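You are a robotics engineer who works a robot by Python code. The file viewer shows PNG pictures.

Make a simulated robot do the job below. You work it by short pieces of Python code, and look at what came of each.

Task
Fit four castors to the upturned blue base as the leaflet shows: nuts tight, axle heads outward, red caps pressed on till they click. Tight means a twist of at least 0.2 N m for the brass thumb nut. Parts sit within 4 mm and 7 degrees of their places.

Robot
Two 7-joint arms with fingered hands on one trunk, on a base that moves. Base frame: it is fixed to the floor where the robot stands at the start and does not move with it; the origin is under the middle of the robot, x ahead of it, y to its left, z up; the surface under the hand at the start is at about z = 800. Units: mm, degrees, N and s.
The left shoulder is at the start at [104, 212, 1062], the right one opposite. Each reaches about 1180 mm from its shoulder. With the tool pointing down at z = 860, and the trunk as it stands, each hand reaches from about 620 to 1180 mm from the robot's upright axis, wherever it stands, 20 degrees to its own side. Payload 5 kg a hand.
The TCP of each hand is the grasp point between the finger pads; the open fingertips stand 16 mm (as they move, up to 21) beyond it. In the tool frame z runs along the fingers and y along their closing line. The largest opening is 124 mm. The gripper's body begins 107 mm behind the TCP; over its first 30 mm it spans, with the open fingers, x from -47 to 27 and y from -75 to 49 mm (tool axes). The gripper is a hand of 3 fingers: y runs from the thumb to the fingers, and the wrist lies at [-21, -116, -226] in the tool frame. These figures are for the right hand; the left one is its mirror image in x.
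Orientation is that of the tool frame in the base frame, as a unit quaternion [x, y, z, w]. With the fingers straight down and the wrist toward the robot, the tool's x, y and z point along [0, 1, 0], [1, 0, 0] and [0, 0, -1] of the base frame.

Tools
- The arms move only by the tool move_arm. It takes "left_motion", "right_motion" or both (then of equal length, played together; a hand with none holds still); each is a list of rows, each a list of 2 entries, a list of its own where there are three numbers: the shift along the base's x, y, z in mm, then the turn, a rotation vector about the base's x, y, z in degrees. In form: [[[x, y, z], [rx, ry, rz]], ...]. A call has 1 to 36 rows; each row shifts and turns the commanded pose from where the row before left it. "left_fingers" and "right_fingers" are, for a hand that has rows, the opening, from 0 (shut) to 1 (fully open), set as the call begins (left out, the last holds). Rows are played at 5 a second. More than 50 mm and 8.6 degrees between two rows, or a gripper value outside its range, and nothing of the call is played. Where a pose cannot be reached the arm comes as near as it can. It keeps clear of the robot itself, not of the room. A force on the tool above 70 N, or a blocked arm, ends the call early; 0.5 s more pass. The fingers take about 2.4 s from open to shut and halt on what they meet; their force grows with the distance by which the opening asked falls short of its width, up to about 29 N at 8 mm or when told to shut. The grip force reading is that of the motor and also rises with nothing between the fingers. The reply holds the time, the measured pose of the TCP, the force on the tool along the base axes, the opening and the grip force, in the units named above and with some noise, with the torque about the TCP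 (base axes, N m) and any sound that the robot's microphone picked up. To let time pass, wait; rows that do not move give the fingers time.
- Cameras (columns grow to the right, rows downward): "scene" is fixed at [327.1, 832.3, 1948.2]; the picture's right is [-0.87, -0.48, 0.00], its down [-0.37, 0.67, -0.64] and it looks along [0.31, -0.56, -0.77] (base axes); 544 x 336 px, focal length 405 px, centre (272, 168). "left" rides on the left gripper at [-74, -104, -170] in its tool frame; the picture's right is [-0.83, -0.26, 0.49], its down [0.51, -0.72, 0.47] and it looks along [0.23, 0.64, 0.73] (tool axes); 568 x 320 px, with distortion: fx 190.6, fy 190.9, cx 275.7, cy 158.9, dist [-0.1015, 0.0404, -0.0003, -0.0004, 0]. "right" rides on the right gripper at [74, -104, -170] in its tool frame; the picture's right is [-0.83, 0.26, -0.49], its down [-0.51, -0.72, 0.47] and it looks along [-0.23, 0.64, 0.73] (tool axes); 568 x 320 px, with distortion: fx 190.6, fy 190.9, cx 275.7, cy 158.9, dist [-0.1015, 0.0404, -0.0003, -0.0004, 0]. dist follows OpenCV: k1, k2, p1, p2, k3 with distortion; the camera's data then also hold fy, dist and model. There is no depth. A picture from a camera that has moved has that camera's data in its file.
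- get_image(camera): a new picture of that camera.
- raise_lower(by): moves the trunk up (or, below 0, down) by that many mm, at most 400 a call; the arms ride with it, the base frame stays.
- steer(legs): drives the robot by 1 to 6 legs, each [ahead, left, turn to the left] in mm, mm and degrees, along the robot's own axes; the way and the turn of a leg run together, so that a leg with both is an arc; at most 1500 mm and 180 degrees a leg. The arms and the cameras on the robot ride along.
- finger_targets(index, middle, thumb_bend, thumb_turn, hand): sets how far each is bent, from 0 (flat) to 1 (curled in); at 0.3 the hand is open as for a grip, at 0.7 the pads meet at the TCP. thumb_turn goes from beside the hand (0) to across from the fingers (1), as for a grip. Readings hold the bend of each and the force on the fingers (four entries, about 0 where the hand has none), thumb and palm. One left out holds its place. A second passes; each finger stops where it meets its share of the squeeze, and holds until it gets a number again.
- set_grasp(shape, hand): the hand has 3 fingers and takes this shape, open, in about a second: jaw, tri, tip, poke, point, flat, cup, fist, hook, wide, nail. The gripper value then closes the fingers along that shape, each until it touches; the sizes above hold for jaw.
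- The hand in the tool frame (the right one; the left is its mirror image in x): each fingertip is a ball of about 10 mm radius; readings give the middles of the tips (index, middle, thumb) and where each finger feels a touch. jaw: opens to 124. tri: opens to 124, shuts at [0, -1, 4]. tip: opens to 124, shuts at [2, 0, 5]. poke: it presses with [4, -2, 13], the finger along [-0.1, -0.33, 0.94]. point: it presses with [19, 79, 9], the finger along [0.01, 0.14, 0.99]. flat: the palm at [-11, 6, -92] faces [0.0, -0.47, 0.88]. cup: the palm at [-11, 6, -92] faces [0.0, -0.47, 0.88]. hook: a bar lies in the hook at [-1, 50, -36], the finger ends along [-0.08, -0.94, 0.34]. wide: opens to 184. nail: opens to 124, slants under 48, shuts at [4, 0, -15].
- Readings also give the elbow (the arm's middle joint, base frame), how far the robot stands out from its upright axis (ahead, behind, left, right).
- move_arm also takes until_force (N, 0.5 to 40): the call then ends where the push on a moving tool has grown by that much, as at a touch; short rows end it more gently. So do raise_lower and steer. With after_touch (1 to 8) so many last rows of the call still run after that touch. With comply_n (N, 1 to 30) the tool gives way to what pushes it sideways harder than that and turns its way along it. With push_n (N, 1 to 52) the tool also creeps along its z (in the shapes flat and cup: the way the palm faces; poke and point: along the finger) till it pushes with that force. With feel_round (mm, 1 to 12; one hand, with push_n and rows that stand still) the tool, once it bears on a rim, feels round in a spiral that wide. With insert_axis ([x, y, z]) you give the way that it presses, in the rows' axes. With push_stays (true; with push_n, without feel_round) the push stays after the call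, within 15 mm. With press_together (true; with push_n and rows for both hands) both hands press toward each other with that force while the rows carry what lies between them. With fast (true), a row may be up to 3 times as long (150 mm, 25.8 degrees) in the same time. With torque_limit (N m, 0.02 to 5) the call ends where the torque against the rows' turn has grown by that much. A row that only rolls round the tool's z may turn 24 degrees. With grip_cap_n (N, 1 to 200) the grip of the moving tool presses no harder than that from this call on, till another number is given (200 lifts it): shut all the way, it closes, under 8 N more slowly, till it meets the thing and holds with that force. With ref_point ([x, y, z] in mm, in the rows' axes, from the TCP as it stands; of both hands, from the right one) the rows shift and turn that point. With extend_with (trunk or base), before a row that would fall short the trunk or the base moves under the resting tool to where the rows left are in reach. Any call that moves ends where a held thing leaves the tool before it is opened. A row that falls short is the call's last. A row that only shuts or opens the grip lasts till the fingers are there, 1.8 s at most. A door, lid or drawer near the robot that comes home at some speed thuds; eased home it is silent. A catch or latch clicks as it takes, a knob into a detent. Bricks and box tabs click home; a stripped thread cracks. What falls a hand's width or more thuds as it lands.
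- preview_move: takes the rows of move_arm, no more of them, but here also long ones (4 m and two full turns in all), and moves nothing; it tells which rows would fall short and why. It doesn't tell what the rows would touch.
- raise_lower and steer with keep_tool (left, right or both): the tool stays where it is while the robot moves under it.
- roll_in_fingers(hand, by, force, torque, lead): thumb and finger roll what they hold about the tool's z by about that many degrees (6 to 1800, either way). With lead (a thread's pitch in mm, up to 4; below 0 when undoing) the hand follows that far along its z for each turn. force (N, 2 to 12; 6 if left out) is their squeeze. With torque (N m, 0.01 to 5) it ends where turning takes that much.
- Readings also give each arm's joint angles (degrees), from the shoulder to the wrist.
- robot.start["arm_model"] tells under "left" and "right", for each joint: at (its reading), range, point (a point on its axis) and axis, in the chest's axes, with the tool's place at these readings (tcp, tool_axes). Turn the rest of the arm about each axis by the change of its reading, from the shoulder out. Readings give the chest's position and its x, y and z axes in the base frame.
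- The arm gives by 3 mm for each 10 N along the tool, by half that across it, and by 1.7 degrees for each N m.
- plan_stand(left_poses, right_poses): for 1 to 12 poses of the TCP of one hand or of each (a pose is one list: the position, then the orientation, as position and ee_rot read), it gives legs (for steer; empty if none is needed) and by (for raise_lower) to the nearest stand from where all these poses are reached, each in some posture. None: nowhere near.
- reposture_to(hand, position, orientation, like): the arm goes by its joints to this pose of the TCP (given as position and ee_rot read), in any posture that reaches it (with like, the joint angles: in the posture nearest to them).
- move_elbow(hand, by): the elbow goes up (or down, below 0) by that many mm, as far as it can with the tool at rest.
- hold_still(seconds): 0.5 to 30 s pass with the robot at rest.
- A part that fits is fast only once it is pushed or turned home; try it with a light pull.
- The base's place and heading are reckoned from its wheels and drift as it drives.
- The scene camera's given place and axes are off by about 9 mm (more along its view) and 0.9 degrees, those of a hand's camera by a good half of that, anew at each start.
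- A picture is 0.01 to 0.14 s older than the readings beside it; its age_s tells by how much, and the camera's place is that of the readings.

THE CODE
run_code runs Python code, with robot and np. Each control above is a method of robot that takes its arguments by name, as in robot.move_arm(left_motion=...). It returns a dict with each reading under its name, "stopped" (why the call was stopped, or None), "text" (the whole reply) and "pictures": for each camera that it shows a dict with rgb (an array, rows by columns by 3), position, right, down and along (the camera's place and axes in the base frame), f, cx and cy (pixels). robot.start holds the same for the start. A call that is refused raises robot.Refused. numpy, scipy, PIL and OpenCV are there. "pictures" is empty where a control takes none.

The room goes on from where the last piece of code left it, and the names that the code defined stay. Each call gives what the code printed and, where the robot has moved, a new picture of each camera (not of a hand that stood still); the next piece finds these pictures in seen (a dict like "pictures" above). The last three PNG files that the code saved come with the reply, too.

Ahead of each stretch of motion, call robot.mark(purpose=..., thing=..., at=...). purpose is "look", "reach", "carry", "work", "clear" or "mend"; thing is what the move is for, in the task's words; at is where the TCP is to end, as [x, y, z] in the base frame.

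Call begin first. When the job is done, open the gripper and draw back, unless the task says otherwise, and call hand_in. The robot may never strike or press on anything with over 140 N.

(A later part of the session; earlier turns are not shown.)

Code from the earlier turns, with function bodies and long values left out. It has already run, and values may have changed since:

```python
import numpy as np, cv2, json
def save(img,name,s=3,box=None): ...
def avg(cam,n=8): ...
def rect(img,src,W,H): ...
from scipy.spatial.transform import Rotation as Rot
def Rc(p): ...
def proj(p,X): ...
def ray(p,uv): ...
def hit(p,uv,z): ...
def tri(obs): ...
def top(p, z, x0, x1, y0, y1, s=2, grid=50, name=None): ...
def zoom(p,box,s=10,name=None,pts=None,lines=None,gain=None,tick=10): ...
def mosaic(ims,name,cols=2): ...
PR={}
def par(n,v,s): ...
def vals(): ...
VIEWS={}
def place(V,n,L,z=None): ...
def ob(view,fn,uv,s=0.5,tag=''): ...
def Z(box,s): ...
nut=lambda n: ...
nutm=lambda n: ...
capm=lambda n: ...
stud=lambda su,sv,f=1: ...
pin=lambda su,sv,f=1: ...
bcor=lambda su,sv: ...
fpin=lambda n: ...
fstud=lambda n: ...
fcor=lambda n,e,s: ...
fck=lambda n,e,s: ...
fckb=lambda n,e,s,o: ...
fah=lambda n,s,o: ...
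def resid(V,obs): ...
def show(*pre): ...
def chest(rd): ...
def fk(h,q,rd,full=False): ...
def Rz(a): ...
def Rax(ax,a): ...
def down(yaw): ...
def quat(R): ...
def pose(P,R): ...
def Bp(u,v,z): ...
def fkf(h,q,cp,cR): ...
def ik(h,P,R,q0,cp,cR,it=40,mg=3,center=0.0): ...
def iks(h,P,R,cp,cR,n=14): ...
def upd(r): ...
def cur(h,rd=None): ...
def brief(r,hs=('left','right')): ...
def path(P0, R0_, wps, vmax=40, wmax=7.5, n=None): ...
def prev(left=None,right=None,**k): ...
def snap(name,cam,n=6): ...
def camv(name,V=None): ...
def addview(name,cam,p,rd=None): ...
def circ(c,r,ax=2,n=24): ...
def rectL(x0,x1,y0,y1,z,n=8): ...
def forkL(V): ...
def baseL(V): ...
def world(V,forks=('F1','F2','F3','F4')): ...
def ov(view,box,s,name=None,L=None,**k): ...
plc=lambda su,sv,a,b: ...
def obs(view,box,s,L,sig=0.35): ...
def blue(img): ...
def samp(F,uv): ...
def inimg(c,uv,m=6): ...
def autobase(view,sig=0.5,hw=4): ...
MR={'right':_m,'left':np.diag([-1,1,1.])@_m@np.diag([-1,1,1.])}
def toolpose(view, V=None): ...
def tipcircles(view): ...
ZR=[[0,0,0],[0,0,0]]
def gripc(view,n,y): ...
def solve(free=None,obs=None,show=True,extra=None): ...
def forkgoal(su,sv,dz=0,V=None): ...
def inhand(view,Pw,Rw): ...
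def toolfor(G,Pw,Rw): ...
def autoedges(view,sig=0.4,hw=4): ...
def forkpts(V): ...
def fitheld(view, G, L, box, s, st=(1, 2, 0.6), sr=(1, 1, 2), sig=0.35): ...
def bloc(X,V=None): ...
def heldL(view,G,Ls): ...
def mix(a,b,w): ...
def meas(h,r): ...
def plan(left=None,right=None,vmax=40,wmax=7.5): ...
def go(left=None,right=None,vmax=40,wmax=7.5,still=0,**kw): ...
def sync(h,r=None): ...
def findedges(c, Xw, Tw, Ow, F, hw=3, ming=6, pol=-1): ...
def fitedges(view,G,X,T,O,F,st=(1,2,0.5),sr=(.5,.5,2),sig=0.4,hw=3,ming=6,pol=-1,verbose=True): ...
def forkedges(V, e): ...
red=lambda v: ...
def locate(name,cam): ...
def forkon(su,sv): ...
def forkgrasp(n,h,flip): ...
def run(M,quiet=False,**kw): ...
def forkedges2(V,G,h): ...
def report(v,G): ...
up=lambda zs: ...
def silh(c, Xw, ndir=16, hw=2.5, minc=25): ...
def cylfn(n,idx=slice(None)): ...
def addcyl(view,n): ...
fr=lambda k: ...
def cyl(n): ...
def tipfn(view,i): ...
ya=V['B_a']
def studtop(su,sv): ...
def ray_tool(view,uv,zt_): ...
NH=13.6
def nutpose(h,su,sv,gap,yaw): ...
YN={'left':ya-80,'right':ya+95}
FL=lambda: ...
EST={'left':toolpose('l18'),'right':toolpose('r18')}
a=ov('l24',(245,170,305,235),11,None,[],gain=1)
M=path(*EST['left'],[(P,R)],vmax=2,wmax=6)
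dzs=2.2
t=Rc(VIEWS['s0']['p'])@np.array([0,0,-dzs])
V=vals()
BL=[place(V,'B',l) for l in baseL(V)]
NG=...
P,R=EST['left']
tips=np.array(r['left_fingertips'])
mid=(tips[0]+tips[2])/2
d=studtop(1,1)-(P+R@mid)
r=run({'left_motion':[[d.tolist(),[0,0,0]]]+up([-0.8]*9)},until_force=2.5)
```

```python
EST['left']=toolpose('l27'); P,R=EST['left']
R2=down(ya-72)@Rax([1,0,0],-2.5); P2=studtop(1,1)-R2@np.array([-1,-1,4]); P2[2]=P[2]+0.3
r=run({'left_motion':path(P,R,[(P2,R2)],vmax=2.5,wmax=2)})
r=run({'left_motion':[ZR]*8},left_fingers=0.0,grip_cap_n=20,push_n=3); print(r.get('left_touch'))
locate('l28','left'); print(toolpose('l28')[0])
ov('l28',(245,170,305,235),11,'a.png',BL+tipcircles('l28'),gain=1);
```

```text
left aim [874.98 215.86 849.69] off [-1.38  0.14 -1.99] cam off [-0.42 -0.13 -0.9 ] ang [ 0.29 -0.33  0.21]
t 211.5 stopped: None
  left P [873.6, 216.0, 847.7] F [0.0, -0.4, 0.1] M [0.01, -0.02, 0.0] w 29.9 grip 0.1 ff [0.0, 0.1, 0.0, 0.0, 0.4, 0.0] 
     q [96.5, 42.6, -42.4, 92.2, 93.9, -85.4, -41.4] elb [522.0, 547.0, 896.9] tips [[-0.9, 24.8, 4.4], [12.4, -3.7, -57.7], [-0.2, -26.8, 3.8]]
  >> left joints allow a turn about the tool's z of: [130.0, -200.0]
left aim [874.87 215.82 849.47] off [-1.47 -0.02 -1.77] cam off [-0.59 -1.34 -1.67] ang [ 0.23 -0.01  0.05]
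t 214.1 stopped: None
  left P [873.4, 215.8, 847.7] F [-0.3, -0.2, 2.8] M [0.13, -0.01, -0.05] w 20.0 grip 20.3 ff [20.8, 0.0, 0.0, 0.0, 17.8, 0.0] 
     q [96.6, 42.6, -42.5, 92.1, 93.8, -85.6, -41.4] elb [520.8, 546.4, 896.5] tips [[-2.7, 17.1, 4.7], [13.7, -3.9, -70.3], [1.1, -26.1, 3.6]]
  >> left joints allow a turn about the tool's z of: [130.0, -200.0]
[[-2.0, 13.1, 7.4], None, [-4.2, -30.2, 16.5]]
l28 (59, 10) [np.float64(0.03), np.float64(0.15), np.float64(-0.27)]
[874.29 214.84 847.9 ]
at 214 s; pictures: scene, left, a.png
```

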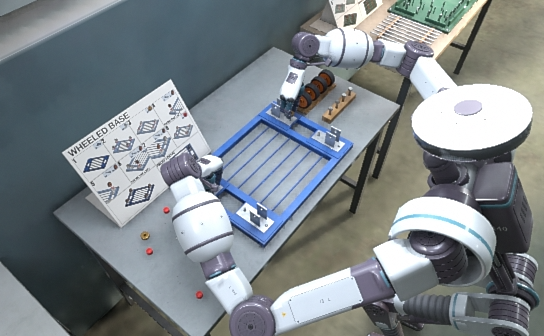

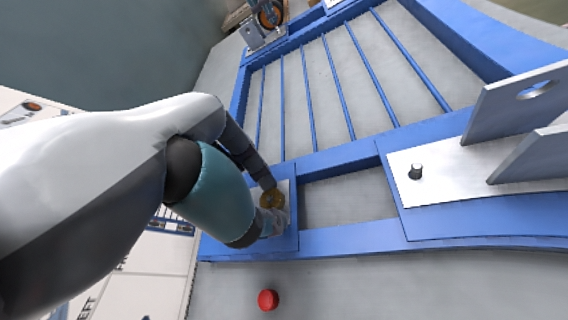

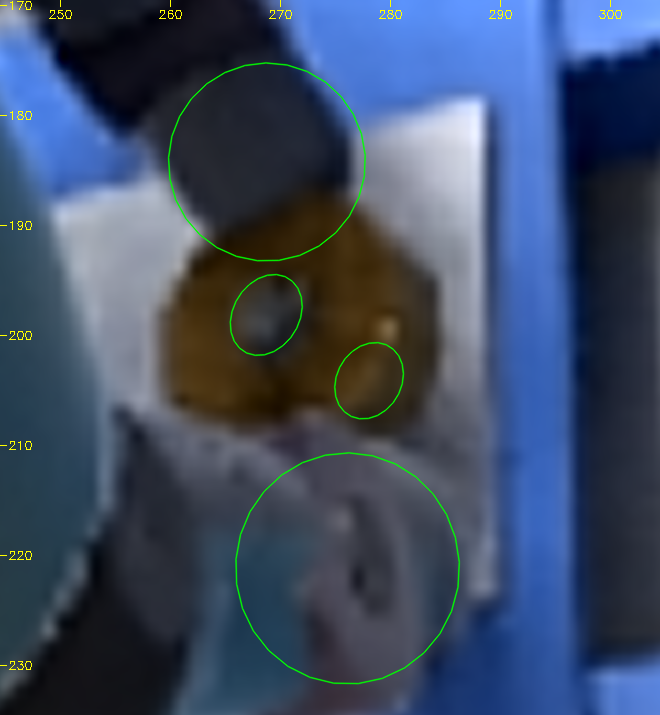

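```python
r=run({'left_motion':up([1.2,1.2,0.6])+[ZR]*4},left_fingers=0.0,grip_cap_n=5); print(r.get('left_touch'))
t=r.get('left_touch')
if t and t[2] and abs(t[2][1])<22:
    r=run({'left_motion':[ZR]*6},push_n=3); print(r.get('left_touch'))
    r=run({'left_motion':[ZR]*6},left_fingers=0.0,grip_cap_n=20); print(r.get('left_touch'))
locate('l29','left'); print(toolpose('l29')[0])
ov('l29',(245,170,305,235),11,'a.png',BL+tipcircles('l29'),gain=1);
```

```text
left aim [873.84 215.14 850.75] off [-0.14 -0.64 -1.05] cam off [ 2.08  0.85 -1.29] ang [-0.1  -0.12  0.17]
t 215.6 stopped: None
  left P [873.7, 214.5, 849.7] F [-0.5, 2.3, -1.5] M [0.04, -0.03, -0.08] w 19.5 grip 5.1 ff [4.1, 0.1, 0.0, 0.1, 5.8, 0.0] 
     q [96.7, 42.5, -42.4, 92.1, 93.9, -85.6, -41.4] elb [522.6, 548.0, 902.7] tips [[-3.1, 17.4, 5.8], [13.5, -4.5, -69.8], [-0.4, -25.6, 4.0]]
  >> left joints allow a turn about the tool's z of: [130.0, -200.0]
[[0.0, 10.7, 4.7], None, [-4.3, -29.0, 16.2]]
l29 (59, 9) [np.float64(0.89), np.float64(-1.01), np.float64(0.45)]
[874.75 214.94 849.15]
at 216 s; pictures: scene, a.png
```

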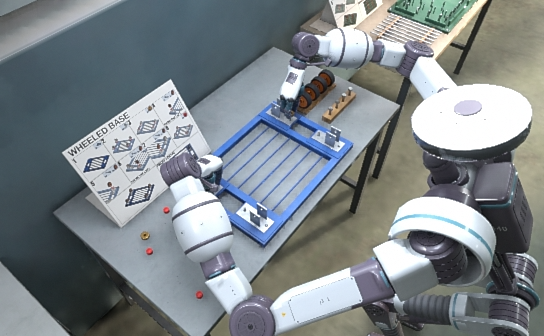

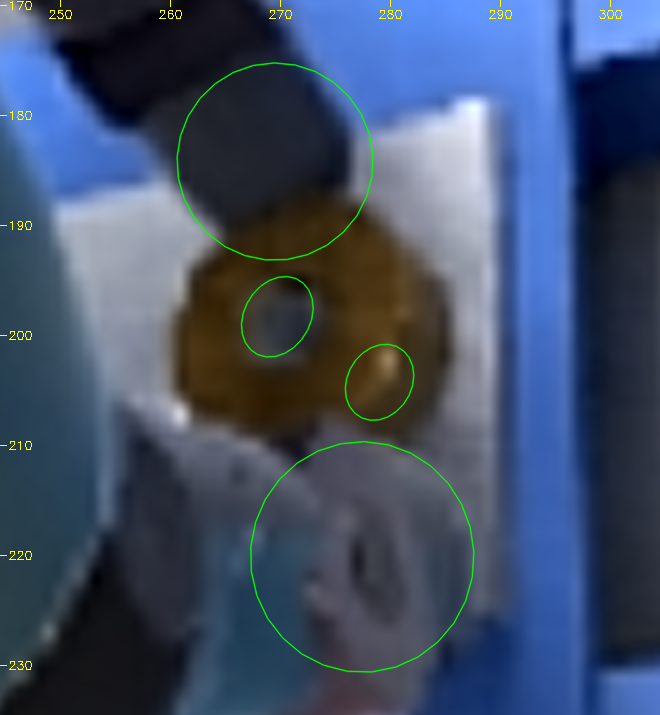

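```python
EST['left']=toolpose('l29'); P,R=EST['left']
R2=down(ya-72); P2=studtop(1,1).copy(); P2[2]=862
r=run({'left_motion':[ZR]*2+path(P,R,[(P2,R2)],vmax=5,wmax=2)},left_fingers=0.3,quiet=True)
r=upd(robot.set_grasp(shape='nail',hand='left')); print(r['left_fingertips'])
r=run({'left_motion':[ZR]},left_fingers=0.30)
locate('l30','left'); P,R=toolpose('l30'); print(P,R.T@(studtop(1,1)-P))
ov('l30',(235,160,315,245),10,'a.png',BL+tipcircles('l30'),gain=1);
```

```text
[[0.0, 70.3, 3.7], [11.9, -3.8, -56.1], [0.6, -71.3, 1.5]]
left aim [873.68 216.46 862.47] off [0.02 1.84 2.23] cam off [-0.31 -0.02  1.14] ang [0.1  0.08 0.22]
t 221.5 stopped: None
  left P [873.7, 218.3, 864.7] F [1.0, -0.3, -0.6] M [0.03, -0.01, 0.03] w 37.5 grip 0.0 ff [0.1, 0.0, 0.0, 0.0, 0.1, 0.0] 
     q [98.8, 42.1, -43.2, 92.0, 93.2, -88.0, -39.6] elb [529.4, 545.4, 910.1] tips [[-4.1, 29.2, -14.9], [13.0, -4.0, -57.1], [-3.4, -28.6, -15.9]]
  >> left joints allow a turn about the tool's z of: [130.0, -200.0]
l30 (62, 11) [np.float64(-0.09), np.float64(-0.37), np.float64(0.18)]
[873.38 215.91 863.77] [ 0.59 -0.5  15.31]
at 222 s; pictures: scene, left, a.png
```

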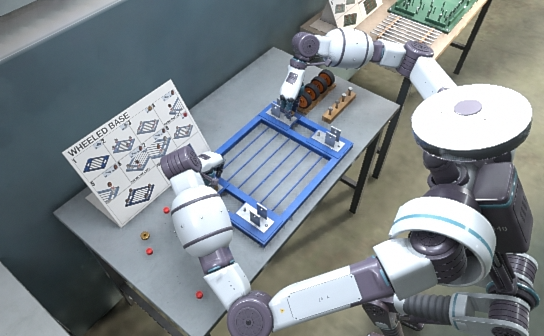

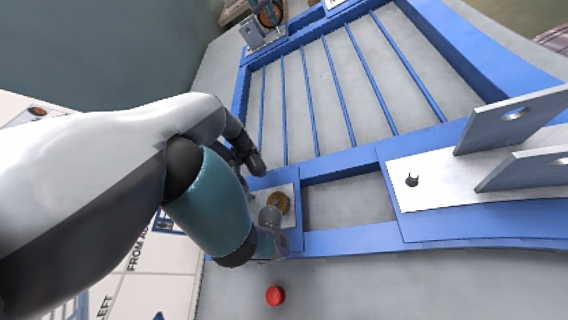

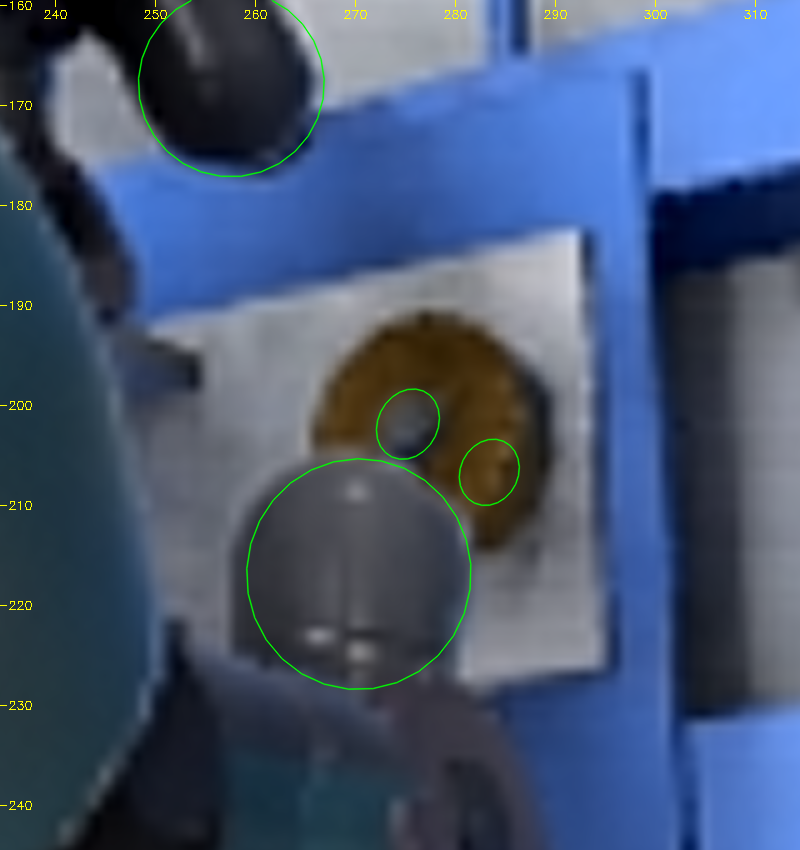

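```python
EST['left']=toolpose('l30'); R2=down(ya-72); P2=studtop(1,1)-R2@np.array([-3.8,0.3,0])
robot.mark(purpose='work',thing='brass thumb nut',at=[P2[0],P2[1],829])
r=go(left=[(np.r_[P2[:2],845],R2),(np.r_[P2[:2],820],R2)],vmax=4,until_force=3); print(r.get('left_touch'))
r=run({'left_motion':[ZR]*8},left_fingers=0.0,grip_cap_n=10,push_n=2); print(r.get('left_touch'))
locate('l31','left'); P,R=toolpose('l31'); print(P,R.T@(studtop(1,1)-P))
ov('l31',(225,150,305,235),10,'a.png',BL+tipcircles('l31'),gain=1);
```

```text
left aim [877.58 217.39 820.  ] off [1.42 1.71 8.8 ] cam off [1.02 1.39 7.88] ang [-0.01  0.03 -0.23]
t 224.6 stopped: stopped in row 13 (left hand): the force on the tool changed by as much as was asked; the commanded pose now lies on the row's line, as far along as the tool got
  left P [879.0, 219.1, 828.8] F [-0.4, 0.1, 2.6] M [-0.01, -0.04, -0.01] w 37.4 grip 0.0 ff [1.7, 0.9, 0.0, 0.0, 0.1, 0.0] 
     q [96.3, 41.9, -43.4, 90.9, 92.1, -86.4, -42.5] elb [526.5, 542.7, 894.8] tips [[-4.2, 29.3, -13.6], [12.9, -3.7, -55.5], [-3.2, -29.9, -16.3]]
  >> left joints allow a turn about the tool's z of: [130.0, -200.0]
  >> stopped in row 13 (left hand): the force on the tool changed by as much as was asked; the commanded pose now lies on the row's line, as far along as the tool got
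[[-8.4, 23.5, -3.7], [25.0, 32.1, -37.0], None]
left aim [878.8  218.94 828.34] off [ 0.7  -0.94  0.06] cam off [-0.34 -0.8  -0.4 ] ang [ 0.   -0.07 -0.13]
t 227.9 stopped: None
  left P [879.5, 218.0, 828.4] F [-0.8, -0.2, 2.9] M [-0.02, -0.05, -0.11] w 22.4 grip 10.1 ff [8.8, 2.4, 0.0, 0.1, 8.2, 0.0] 
     q [96.2, 41.8, -43.5, 90.8, 92.0, -86.4, -42.7] elb [526.1, 541.1, 891.5] tips [[-5.3, 21.2, -14.9], [13.0, -3.0, -70.6], [-2.3, -20.3, -17.0]]
  >> left joints allow a turn about the tool's z of: [130.0, -200.0]
[[-4.9, 14.1, -13.0], [25.8, 30.0, -38.0], [-5.0, -13.5, -16.9]]
l31 (51, 9) [np.float64(0.37), np.float64(0.02), np.float64(0.5)]
[878.3  217.91 827.37] [ -4.61   0.74 -21.09]
at 228 s; pictures: scene, left, a.png
```

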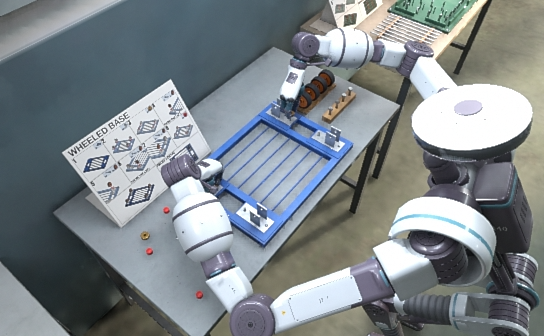

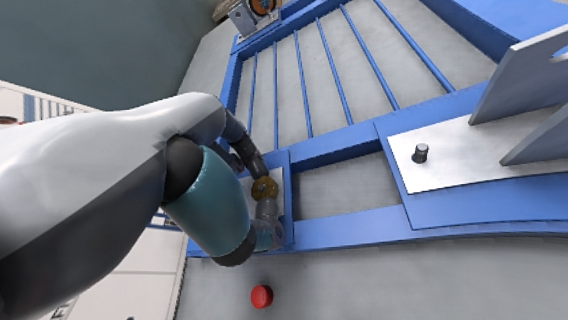

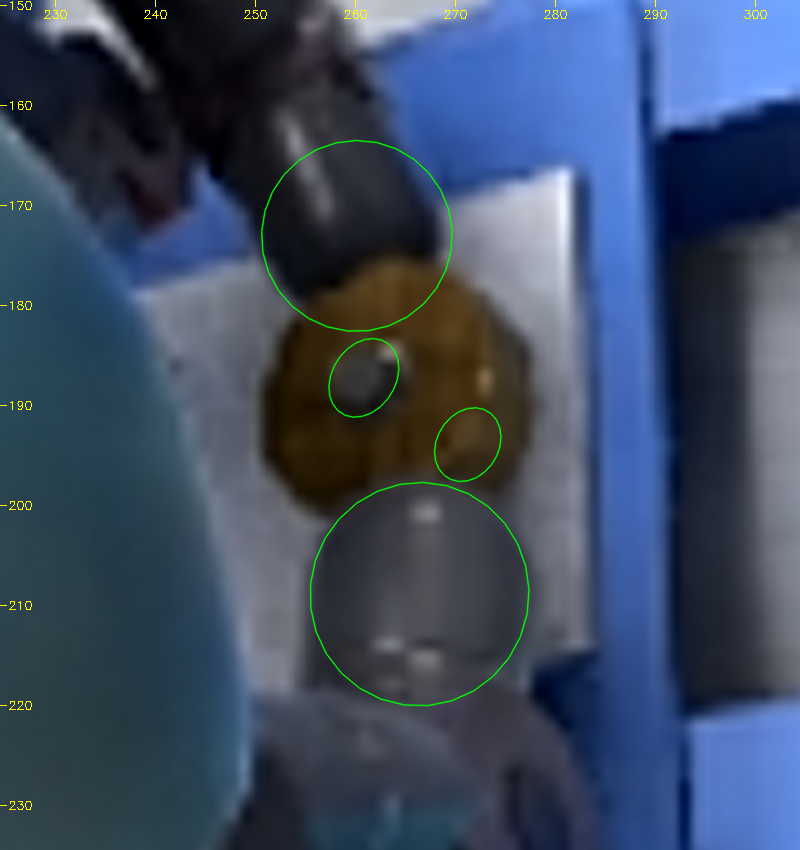

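```python
EST['left']=toolpose('l31'); P,R=EST['left']; ref=studtop(1,1)-P; ref[2]=0
r=run({'left_motion':[ZR]*5},left_fingers=0.0,grip_cap_n=20); print(r.get('left_touch'))
r=run({'left_motion':[[[0,0,0],[0,0,-2.5]]]*16+[ZR]*2},torque_limit=0.4,ref_point=ref.tolist()); print(r.get('left_touch'))
locate('l32','left'); P,R=toolpose('l32'); print(P,R.T@(studtop(1,1)-P),np.degrees(Rot.from_matrix(R@down(ya-90).T).as_rotvec()))
ov('l32',(225,150,305,235),10,'a.png',BL+tipcircles('l32'),gain=1);
```

```text
left aim [878.3  217.91 827.37] off [1.4  0.09 0.63] cam off [0.23 0.19 0.23] ang [-0.01 -0.03 -0.07]
t 229.0 stopped: None
  left P [879.7, 218.0, 828.0] F [-1.7, -1.8, 0.0] M [0.01, -0.12, -0.15] w 22.0 grip 20.3 ff [18.1, 2.6, 0.1, 0.0, 16.6, 0.0] 
     q [96.2, 41.8, -43.5, 90.8, 92.0, -86.4, -42.8] elb [526.1, 541.1, 891.5] tips [[-5.0, 20.3, -15.2], [13.0, -3.0, -70.6], [-1.7, -19.9, -17.6]]
  >> left joints allow a turn about the tool's z of: [130.0, -200.0]
[[-3.8, 13.3, -14.1], [25.0, 31.5, -37.5], [-4.9, -13.0, -17.0]]
left aim [878.36 217.96 827.43] off [ 0.14 -2.16  0.57] cam off [-0.11 -2.11 -0.99] ang [-0.37  0.12  1.59]
t 235.1 stopped: stopped in row 17 (left hand): the torque grew by the amount asked; the commanded pose is now the measured one
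  left P [878.5, 215.8, 828.0] F [1.3, 0.6, 0.4] M [0.0, 0.01, 0.42] w 20.4 grip 20.6 ff [21.1, 0.0, 0.1, 0.0, 20.7, 0.0] 
     q [104.0, 35.0, -50.6, 76.7, 103.3, -104.5, -78.0] elb [577.0, 497.0, 925.7] tips [[-5.0, 20.3, -15.2], [12.6, -2.3, -71.2], [-4.8, -20.0, -15.7]]
  >> left joints allow a turn about the tool's z of: [100.0, -240.0]
  >> stopped in row 17 (left hand): the torque grew by the amount asked; the commanded pose is now the measured one
[[-7.5, 14.0, -16.0], None, [-2.8, -12.4, -15.8]]
l32 (0, 0) [0.0, 0.0, 0.0]
[878.25 215.85 826.44] [ -4.11   1.77 -22.01] [ -0.37   0.09 -20.83]
at 235 s; pictures: scene, left, a.png
```

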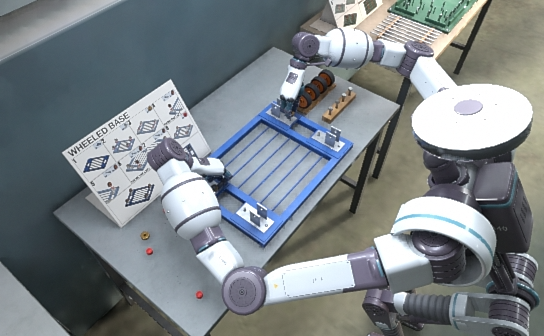

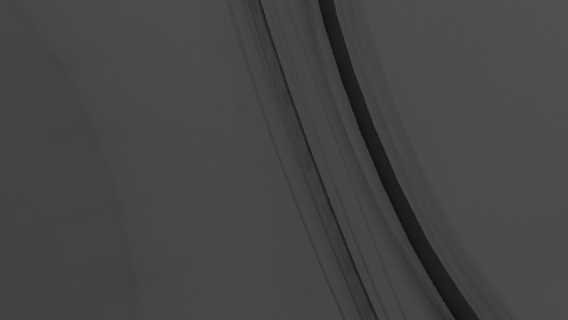

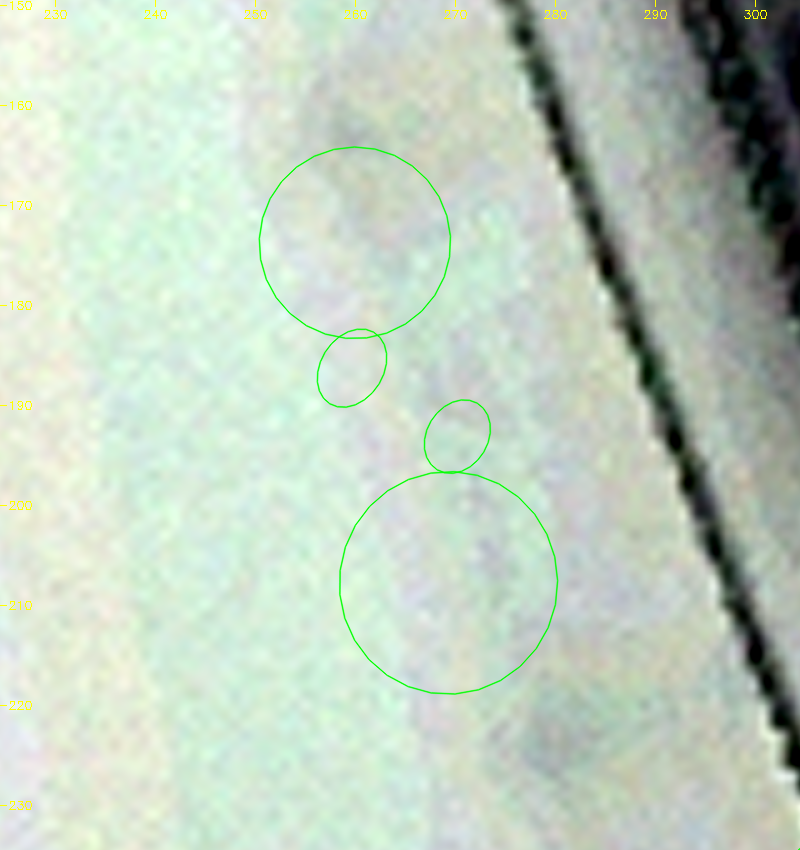

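```python
robot.mark(purpose='clear',thing='brass thumb nut',at=[870,225,905])
EST['left']=toolpose('l32'); P,R=EST['left']
M=path(P,R,[(P+[-2,0,22],Rz(5)@R),(np.array([862,235,905]),down(-85))],vmax=25)
r=run({'left_motion':[ZR]*3+M},left_fingers=0.31)
r=upd(robot.move_elbow(hand='left',by=130)); brief(r,['left'])
# right nut onto its stud
locate('r19','right'); EST['right']=toolpose('r19')
robot.mark(purpose='carry',thing='brass thumb nut',at=nutpose('right',1,-1,-10,YN['right'])[0].tolist())
r=go(right=[nutpose('right',1,-1,3,YN['right']),nutpose('right',1,-1,-15,YN['right'])],vmax=1.8,until_force=3.5)
locate('r20','right'); P,R=toolpose('r20'); print('nut top',bloc(P+R@NG['right']),'engaged',studtop(1,-1)[2]+NH-(P+R@NG['right'])[2])
mosaic([ov('r20',(250,175,310,240),11,None,[],gain=1),ov('r20',(250,175,310,240),11,None,BL,gain=1)],'a.png')
```

```text
left aim [862. 235. 905.] off [ 1.  -2.1 -0.4] cam off [ 0.82 -1.06 -0.79] ang [ 0.2  -0.18 -0.26]
t 238.6 stopped: None
  left P [863.0, 232.9, 904.6] F [-0.8, -0.4, 0.3] M [0.05, -0.04, 0.01] w 39.0 grip 0.0 ff [0.1, 0.0, 0.0, 0.1, 0.0, 0.0] 
     q [103.7, 44.5, -45.8, 91.7, 99.2, -90.3, -42.6] elb [532.0, 558.6, 941.7] tips [[-4.0, 29.1, -15.7], [13.0, -5.2, -56.9], [-1.9, -30.0, -16.4]]
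  >> left joints allow a turn about the tool's z of: [130.0, -210.0]
t 240.2 stopped: None
  left P [863.3, 233.0, 904.3] F [-0.3, -0.4, 0.0] M [0.01, -0.02, 0.0] w 39.0 grip 0.0 ff [0.1, 0.0, 0.1, 0.1, 0.0, 0.1] 
     q [127.2, 52.3, -81.9, 91.6, 117.1, -72.6, -48.6] elb [512.3, 596.3, 1069.4] tips [[-4.0, 29.1, -15.7], [13.0, -5.2, -56.9], [-3.2, -30.1, -16.5]]
r19 (50, 10) [np.float64(0.12), np.float64(0.57), np.float64(-0.61)]
right aim [ 803.77 -208.21  850.87] off [-1.67  0.41 13.93] cam off [ 0.1  -0.08 15.12] ang [ 0.05 -0.08 -0.25]
t 242.5 stopped: stopped in row 9 (right hand): the force on the tool changed by as much as was asked; the commanded pose now lies on the row's line, as far along as the tool got
  right P [802.1, -207.8, 864.8] F [0.3, 0.2, 0.3] M [-0.01, -0.02, 0.0] w 23.3 grip 10.1 ff [8.5, 0.1, 0.0, 0.0, 8.7, 0.0] 
     q [109.7, 58.9, -63.5, 101.6, 109.6, -76.5, -45.7] elb [460.2, -577.2, 998.0] tips [[3.0, 18.3, 4.6], [-13.2, -3.2, -71.2], [0.8, -21.9, 2.7]]
  >> right joints allow a turn about the tool's z of: [200.0, -140.0]
  >> stopped in row 9 (right hand): the force on the tool changed by as much as was asked; the commanded pose now lies on the row's line, as far along as the tool got
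r20 (48, 10) [np.float64(-0.71), np.float64(-0.84), np.float64(-0.54)]
nut top [  65.87 -214.73   61.59] engaged -0.5370522387520396
at 243 s; pictures: scene, right, left, a.png
```

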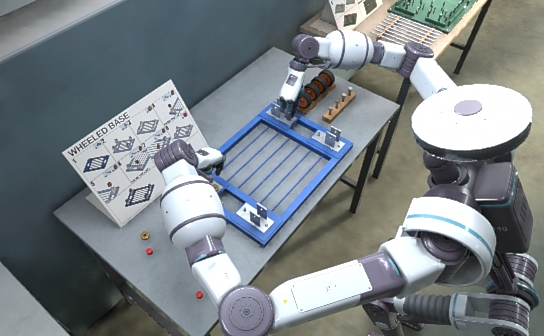

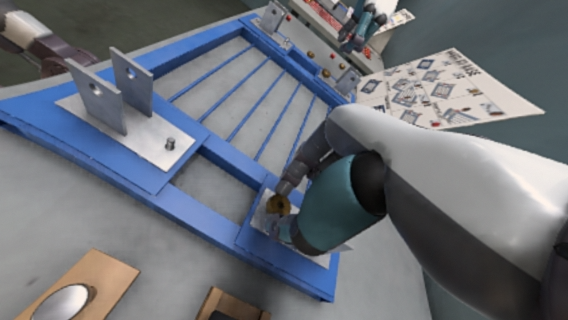

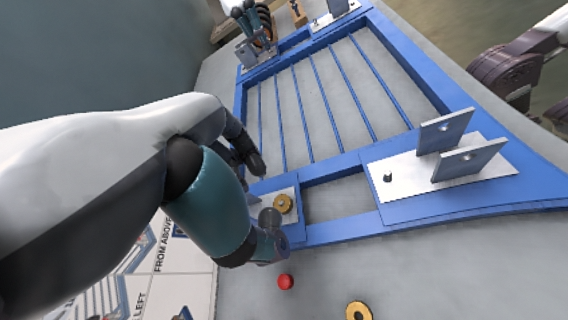

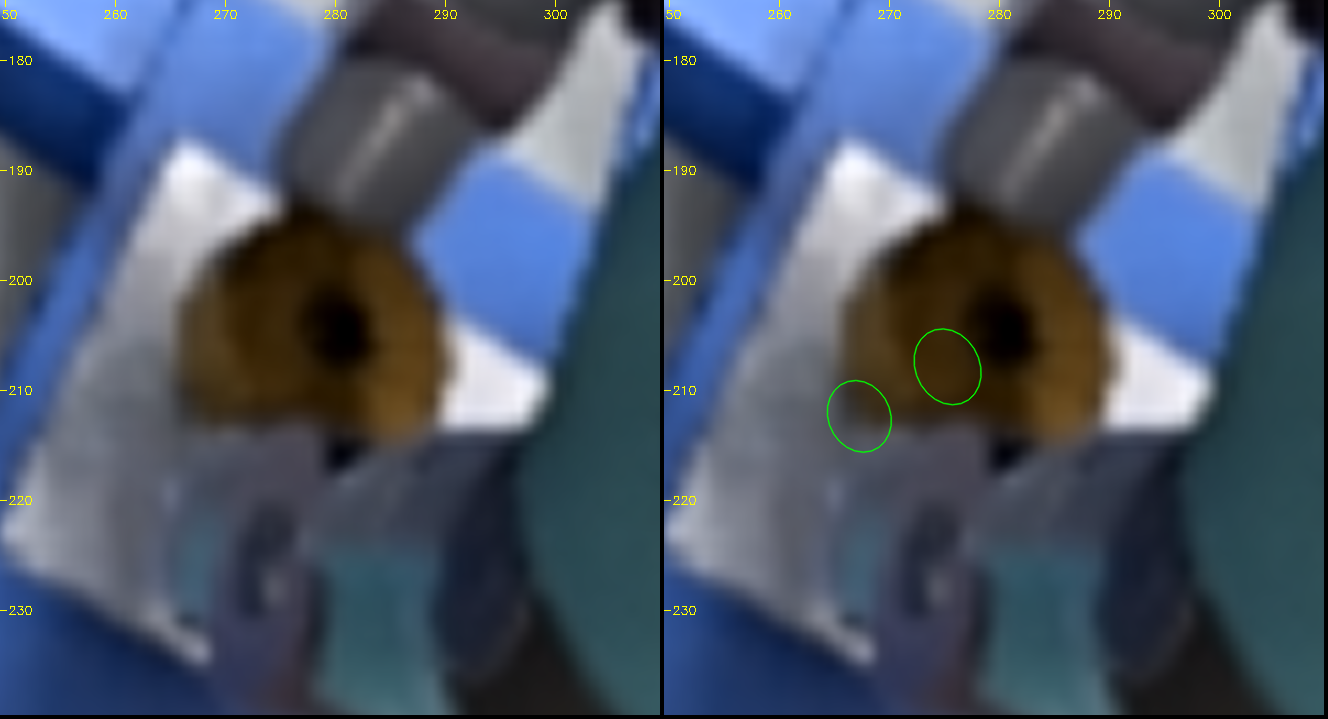

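```python
NG['right']=ray_tool('r20',Z((250,175),11)(339,326),NG['right'][2]); EST['right']=toolpose('r20'); P,R=EST['right']; print(NG['right'],bloc(P+R@NG['right']))
r=go(right=[nutpose('right',1,-1,2,YN['right']),nutpose('right',1,-1,-15,YN['right'])],vmax=1.4,until_force=3.5)
locate('r21','right'); P,R=toolpose('r21'); print('nut top',bloc(P+R@NG['right']),'engaged',studtop(1,-1)[2]+NH-(P+R@NG['right'])[2])
mosaic([ov('r21',(250,175,310,240),11,None,[],gain=1),ov('r21',(250,175,310,240),11,None,BL,gain=1)],'a.png')
```

```text
[0.07 0.05 3.8 ] [  65.54 -215.66   61.59]
right aim [ 804.24 -207.34  850.87] off [0.26 1.24 3.13] cam off [ 1.74 -0.2   3.84] ang [0.07 0.01 0.3 ]
t 246.2 stopped: stopped in row 16 (right hand): the force on the tool changed by as much as was asked; the commanded pose now lies on the row's line, as far along as the tool got
  right P [804.5, -206.1, 854.0] F [-0.9, 0.7, 1.1] M [-0.01, -0.04, -0.01] w 23.6 grip 10.0 ff [8.9, 0.0, 0.0, 0.0, 8.5, 0.0] 
     q [108.7, 58.5, -63.4, 101.1, 109.2, -76.2, -46.8] elb [463.7, -571.9, 990.6] tips [[2.6, 18.7, 5.2], [-13.2, -3.2, -71.2], [0.8, -21.9, 2.7]]
  >> right joints allow a turn about the tool's z of: [200.0, -140.0]
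  >> stopped in row 16 (right hand): the force on the tool changed by as much as was asked; the commanded pose now lies on the row's line, as far along as the tool got
r21 (47, 10) [np.float64(-0.46), np.float64(-0.66), np.float64(-0.57)]
nut top [  67.87 -214.64   50.41] engaged 10.638895980431698
at 246 s; pictures: scene, right, a.png
```

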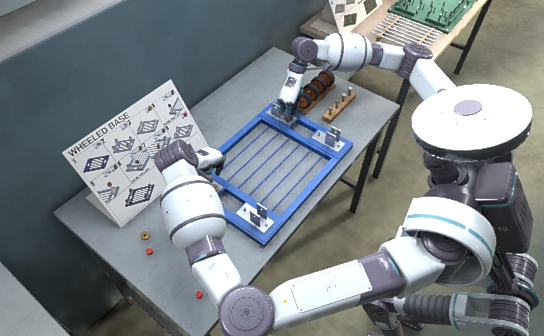

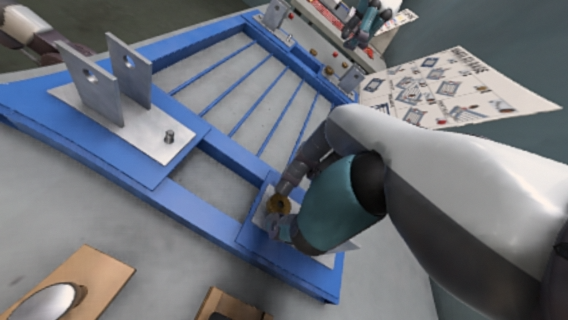

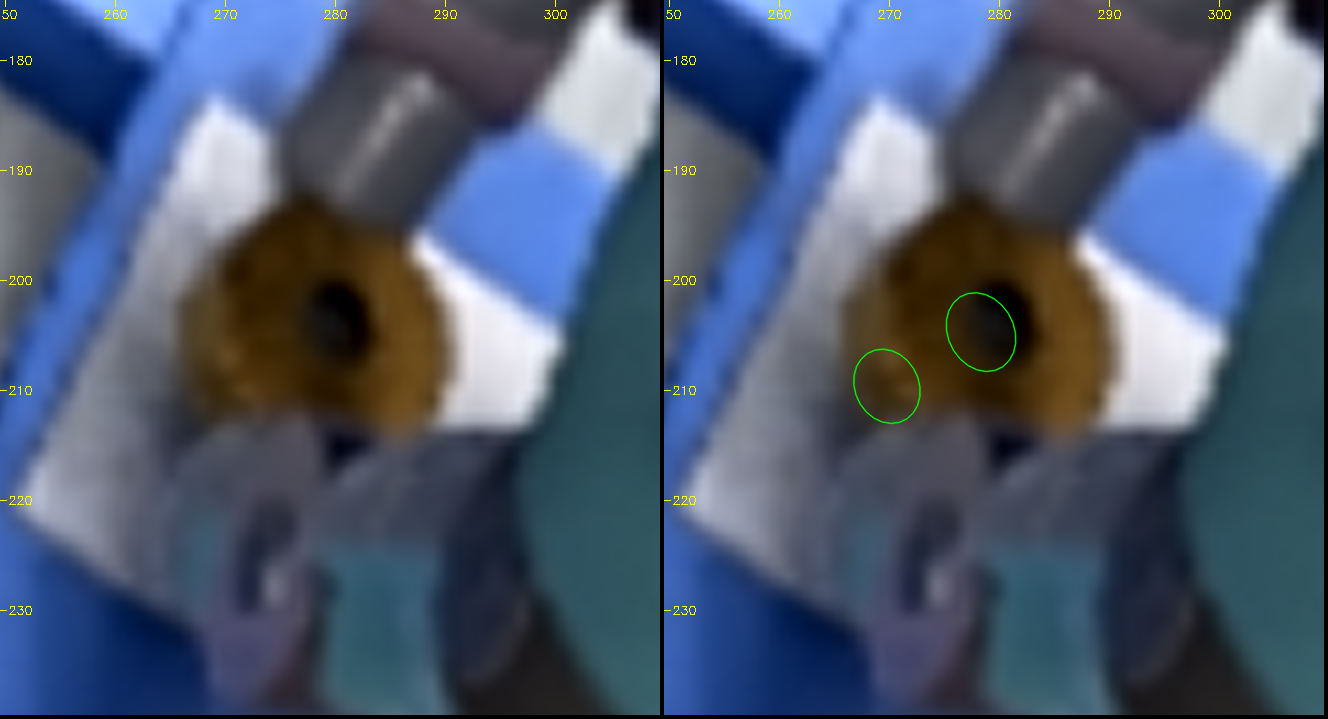

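```python
EST['right']=toolpose('r21')
robot.mark(purpose='work',thing='brass thumb nut',at=[804,-208,829])
r=upd(robot.set_grasp(shape='nail',hand='right'))
def nailpose(h,su,sv,z,yaw):
    R=down(yaw); P=studtop(su,sv)-R@np.array([-3.8 if h=='left' else 3.8,0.2,0]); P[2]=z; return P,R
M=path(*EST['right'],[nailpose('right',1,-1,852,ya+105)],n=9)
r=run({'right_motion':M},right_fingers=0.29)
r=go(right=[nailpose('right',1,-1,832.5,ya+105)],vmax=5,until_force=3)
r=upd(robot.roll_in_fingers(hand='right',by=1800,force=7,torque=0.3,lead=1.25)); brief(r,['right'])
locate('r22','right'); P,R=toolpose('r22'); print(P,R.T@(studtop(1,-1)-P))
mosaic([ov('r22',(255,160,320,230),11,None,[],gain=1),ov('r22',(255,160,320,230),11,None,BL,gain=1)],'a.png')
```

```text
right aim [ 807.97 -207.11  852.  ] off [ 0.53 -0.09 -0.4 ] cam off [ 0.44  0.28 -0.06] ang [-0.27 -0.15 -0.07]
t 249.4 stopped: None
  right P [808.5, -207.2, 851.6] F [-0.1, -0.4, 0.5] M [0.02, 0.01, 0.02] w 36.2 grip 0.1 ff [0.0, 0.1, 0.0, 0.1, 0.0, 0.0] 
     q [108.7, 55.8, -62.9, 97.4, 111.6, -81.9, -56.1] elb [481.1, -559.2, 982.1] tips [[4.6, 27.0, -14.9], [-12.6, -5.0, -55.8], [3.3, -29.4, -16.9]]
  >> right joints allow a turn about the tool's z of: [210.0, -130.0]
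right aim [ 807.97 -207.11  832.5 ] off [ 1.03  0.61 -2.4 ] cam off [0.77 0.35 1.21] ang [-0.22 -0.03 -0.06]
t 251.0 stopped: None
  right P [809.0, -206.5, 830.1] F [0.0, 0.0, 0.3] M [0.02, 0.01, -0.01] w 35.8 grip 0.0 ff [0.0, 0.0, 0.0, 0.0, 0.1, 0.0] 
     q [107.1, 55.8, -63.1, 97.4, 110.8, -80.8, -56.9] elb [479.2, -558.9, 973.9] tips [[4.3, 27.7, -15.0], [-12.9, -4.1, -55.6], [3.3, -29.4, -16.9]]
  >> right joints allow a turn about the tool's z of: [210.0, -130.0]
t 312.9 stopped: None
  right P [808.2, -206.4, 828.4] F [0.8, 0.0, 0.9] M [0.01, 0.01, 0.02] w 28.3 grip 0.0 ff [0.6, 0.0, 0.0, 0.0, 0.0, 0.1] 
     q [106.8, 55.8, -63.1, 97.4, 110.7, -80.6, -57.1] elb [480.1, -558.7, 976.2] tips [[5.1, 23.2, -14.7], [-13.6, -4.0, -60.2], [2.8, -24.8, -17.6]]
  >> fingers rolled: 1058.0
  >> strokes: 30
r22 (37, 9) [np.float64(-0.56), np.float64(-1.34), np.float64(-0.41)]
[ 808.52 -207.69  829.32] [  4.26   0.76 -19.16]
at 313 s; pictures: scene, right, a.png
```

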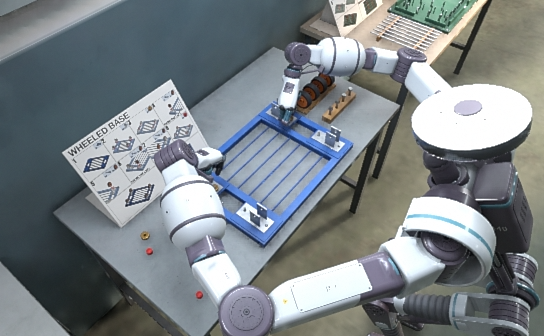

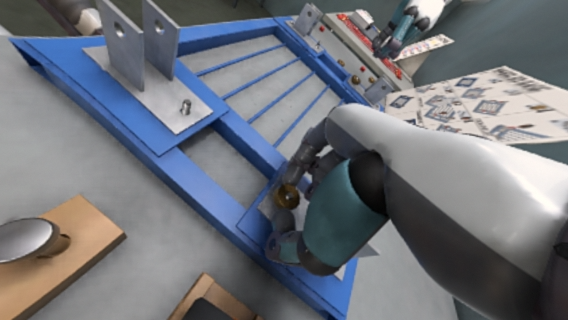

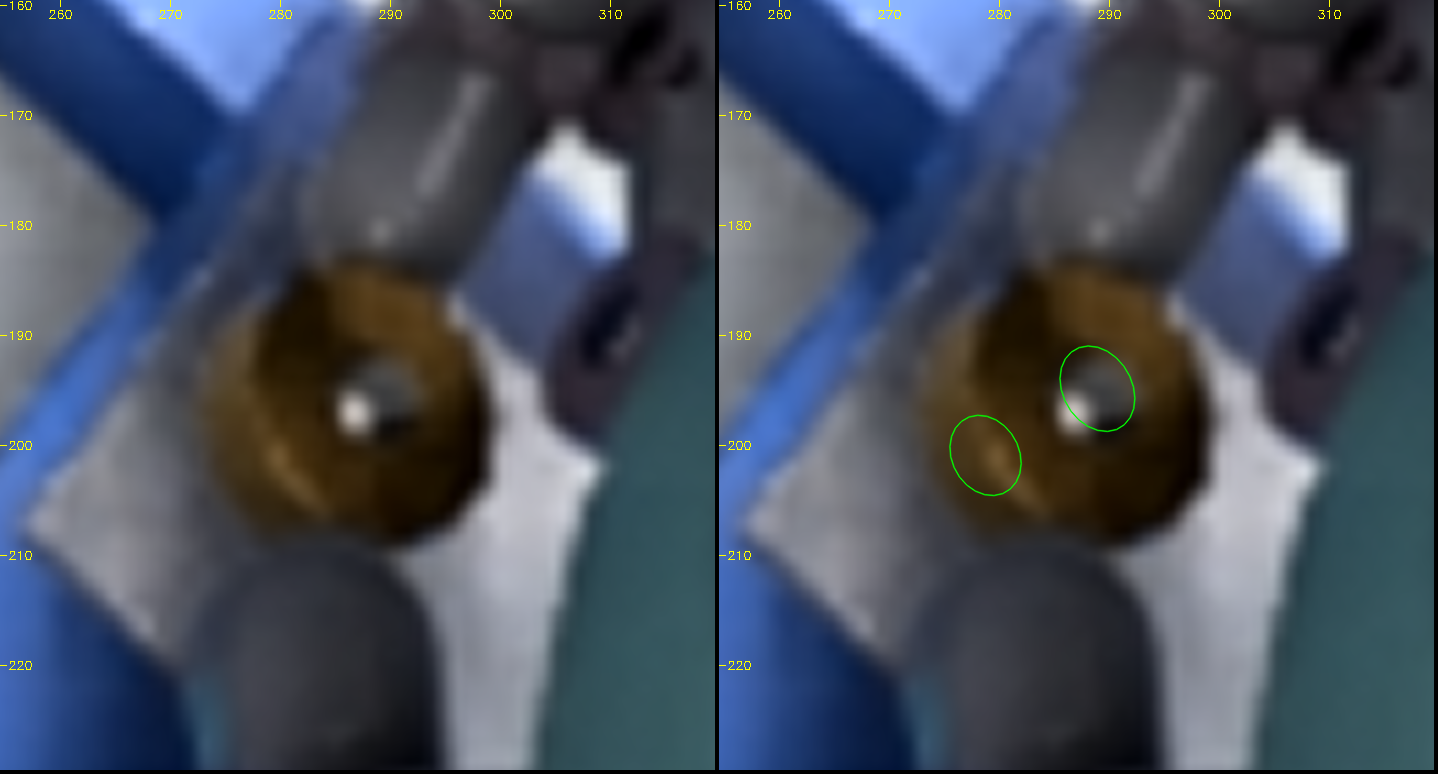

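```python
EST['right']=toolpose('r22'); P,R=EST['right']; ref=studtop(1,-1)-P; ref[2]=0
r=run({'right_motion':[ZR]*7},right_fingers=0.0,grip_cap_n=20); print(r.get('right_touch'))
r=run({'right_motion':[[[0,0,0],[0,0,-2.5]]]*11+[ZR]*2},torque_limit=0.33,ref_point=ref.tolist()); print(r.get('right_touch'))
P,R=EST['right']; print(np.degrees(Rot.from_matrix(R@down(ya+90).T).as_rotvec()))
```

```text
right aim [ 808.52 -207.69  829.32] off [-0.32  1.49 -1.42] cam off [ 0.23  0.81 -1.71] ang [ 0.    0.06 -0.05]
t 315.1 stopped: None
  right P [808.2, -206.2, 827.9] F [-0.2, -1.3, 1.3] M [-0.02, 0.01, 0.02] w 20.0 grip 20.5 ff [16.5, 0.1, 0.0, 0.1, 16.3, 0.0] 
     q [106.8, 55.8, -63.1, 97.4, 110.6, -80.6, -57.1] elb [480.1, -558.7, 976.2] tips [[5.1, 19.0, -15.1], [-12.2, -2.7, -70.9], [3.1, -20.0, -16.5]]
  >> right joints allow a turn about the tool's z of: [220.0, -130.0]
[[5.3, 11.8, -14.4], None, [2.9, -12.8, -16.5]]
right aim [ 808.58 -207.48  828.89] off [-0.48 -0.82 -1.29] cam off [-0.09 -1.3  -0.62] ang [0.3  0.07 0.04]
t 317.7 stopped: None
  right P [808.1, -208.3, 827.6] F [-0.6, 0.2, 0.2] M [0.01, -0.02, 0.03] w 20.2 grip 20.1 ff [16.9, 0.0, 0.0, 0.0, 17.1, 0.0] 
     q [106.1, 62.0, -64.1, 106.6, 99.5, -66.2, -28.5] elb [435.5, -591.8, 986.8] tips [[5.1, 19.0, -15.1], [-12.2, -2.7, -70.9], [1.9, -21.2, -16.6]]
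  >> right joints allow a turn about the tool's z of: [180.0, -160.0]
[[5.0, 12.0, -14.9], None, [2.1, -12.9, -16.8]]
[  0.11   0.1  -12.59]
at 318 s; pictures: scene, right
```

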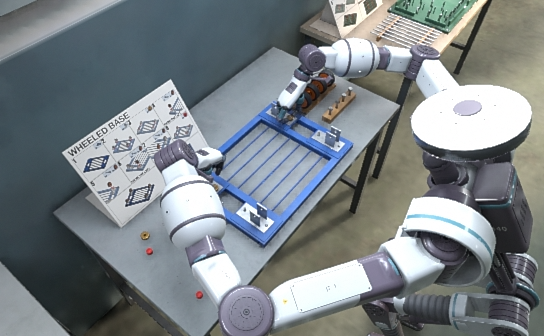

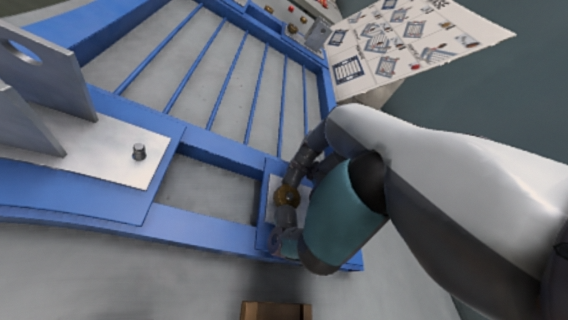

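```python
M=path(*EST['right'],[nailpose('right',1,-1,829.3,ya+108)],wmax=7)
r=run({'right_motion':[ZR]*2+M},right_fingers=0.27,quiet=True)
r=upd(robot.roll_in_fingers(hand='right',by=900,force=7,torque=0.3,lead=1.25)); brief(r,['right'])
locate('r23','right'); P,R=toolpose('r23'); print(P,R.T@(studtop(1,-1)-P),np.degrees(Rot.from_matrix(R@down(ya+90).T).as_rotvec()))
mosaic([ov('r23',(255,160,320,230),11,None,[],gain=1),ov('r23',(255,160,320,230),11,None,BL,gain=1)],'a.png')
```

```text
t 372.5 stopped: the twist at the wrist rose to the torque asked for
  right P [804.6, -180.4, 822.7] F [-1.2, -0.3, 1.2] M [0.01, -0.01, -0.02] w 36.3 grip 0.1 ff [0.0, 0.0, 0.0, 0.0, 0.5, 0.0] 
     q [96.4, 58.9, -56.6, 125.1, 49.5, -78.2, 48.7] elb [437.3, -578.1, 942.4] tips [[3.6, 27.8, -14.2], [-12.9, -3.9, -57.5], [2.3, -28.4, -15.8]]
  >> fingers rolled: 222.0
  >> strokes: 7
  >> stopped: the twist at the wrist rose to the torque asked for
r23 (32, 0) [np.float64(-0.58), np.float64(0.55), np.float64(-0.14)]
[ 803.45 -180.78  823.78] [-26.96  -2.91 -24.02] [  1.03  -3.77 -69.84]
at 373 s; pictures: scene, right, a.png
```

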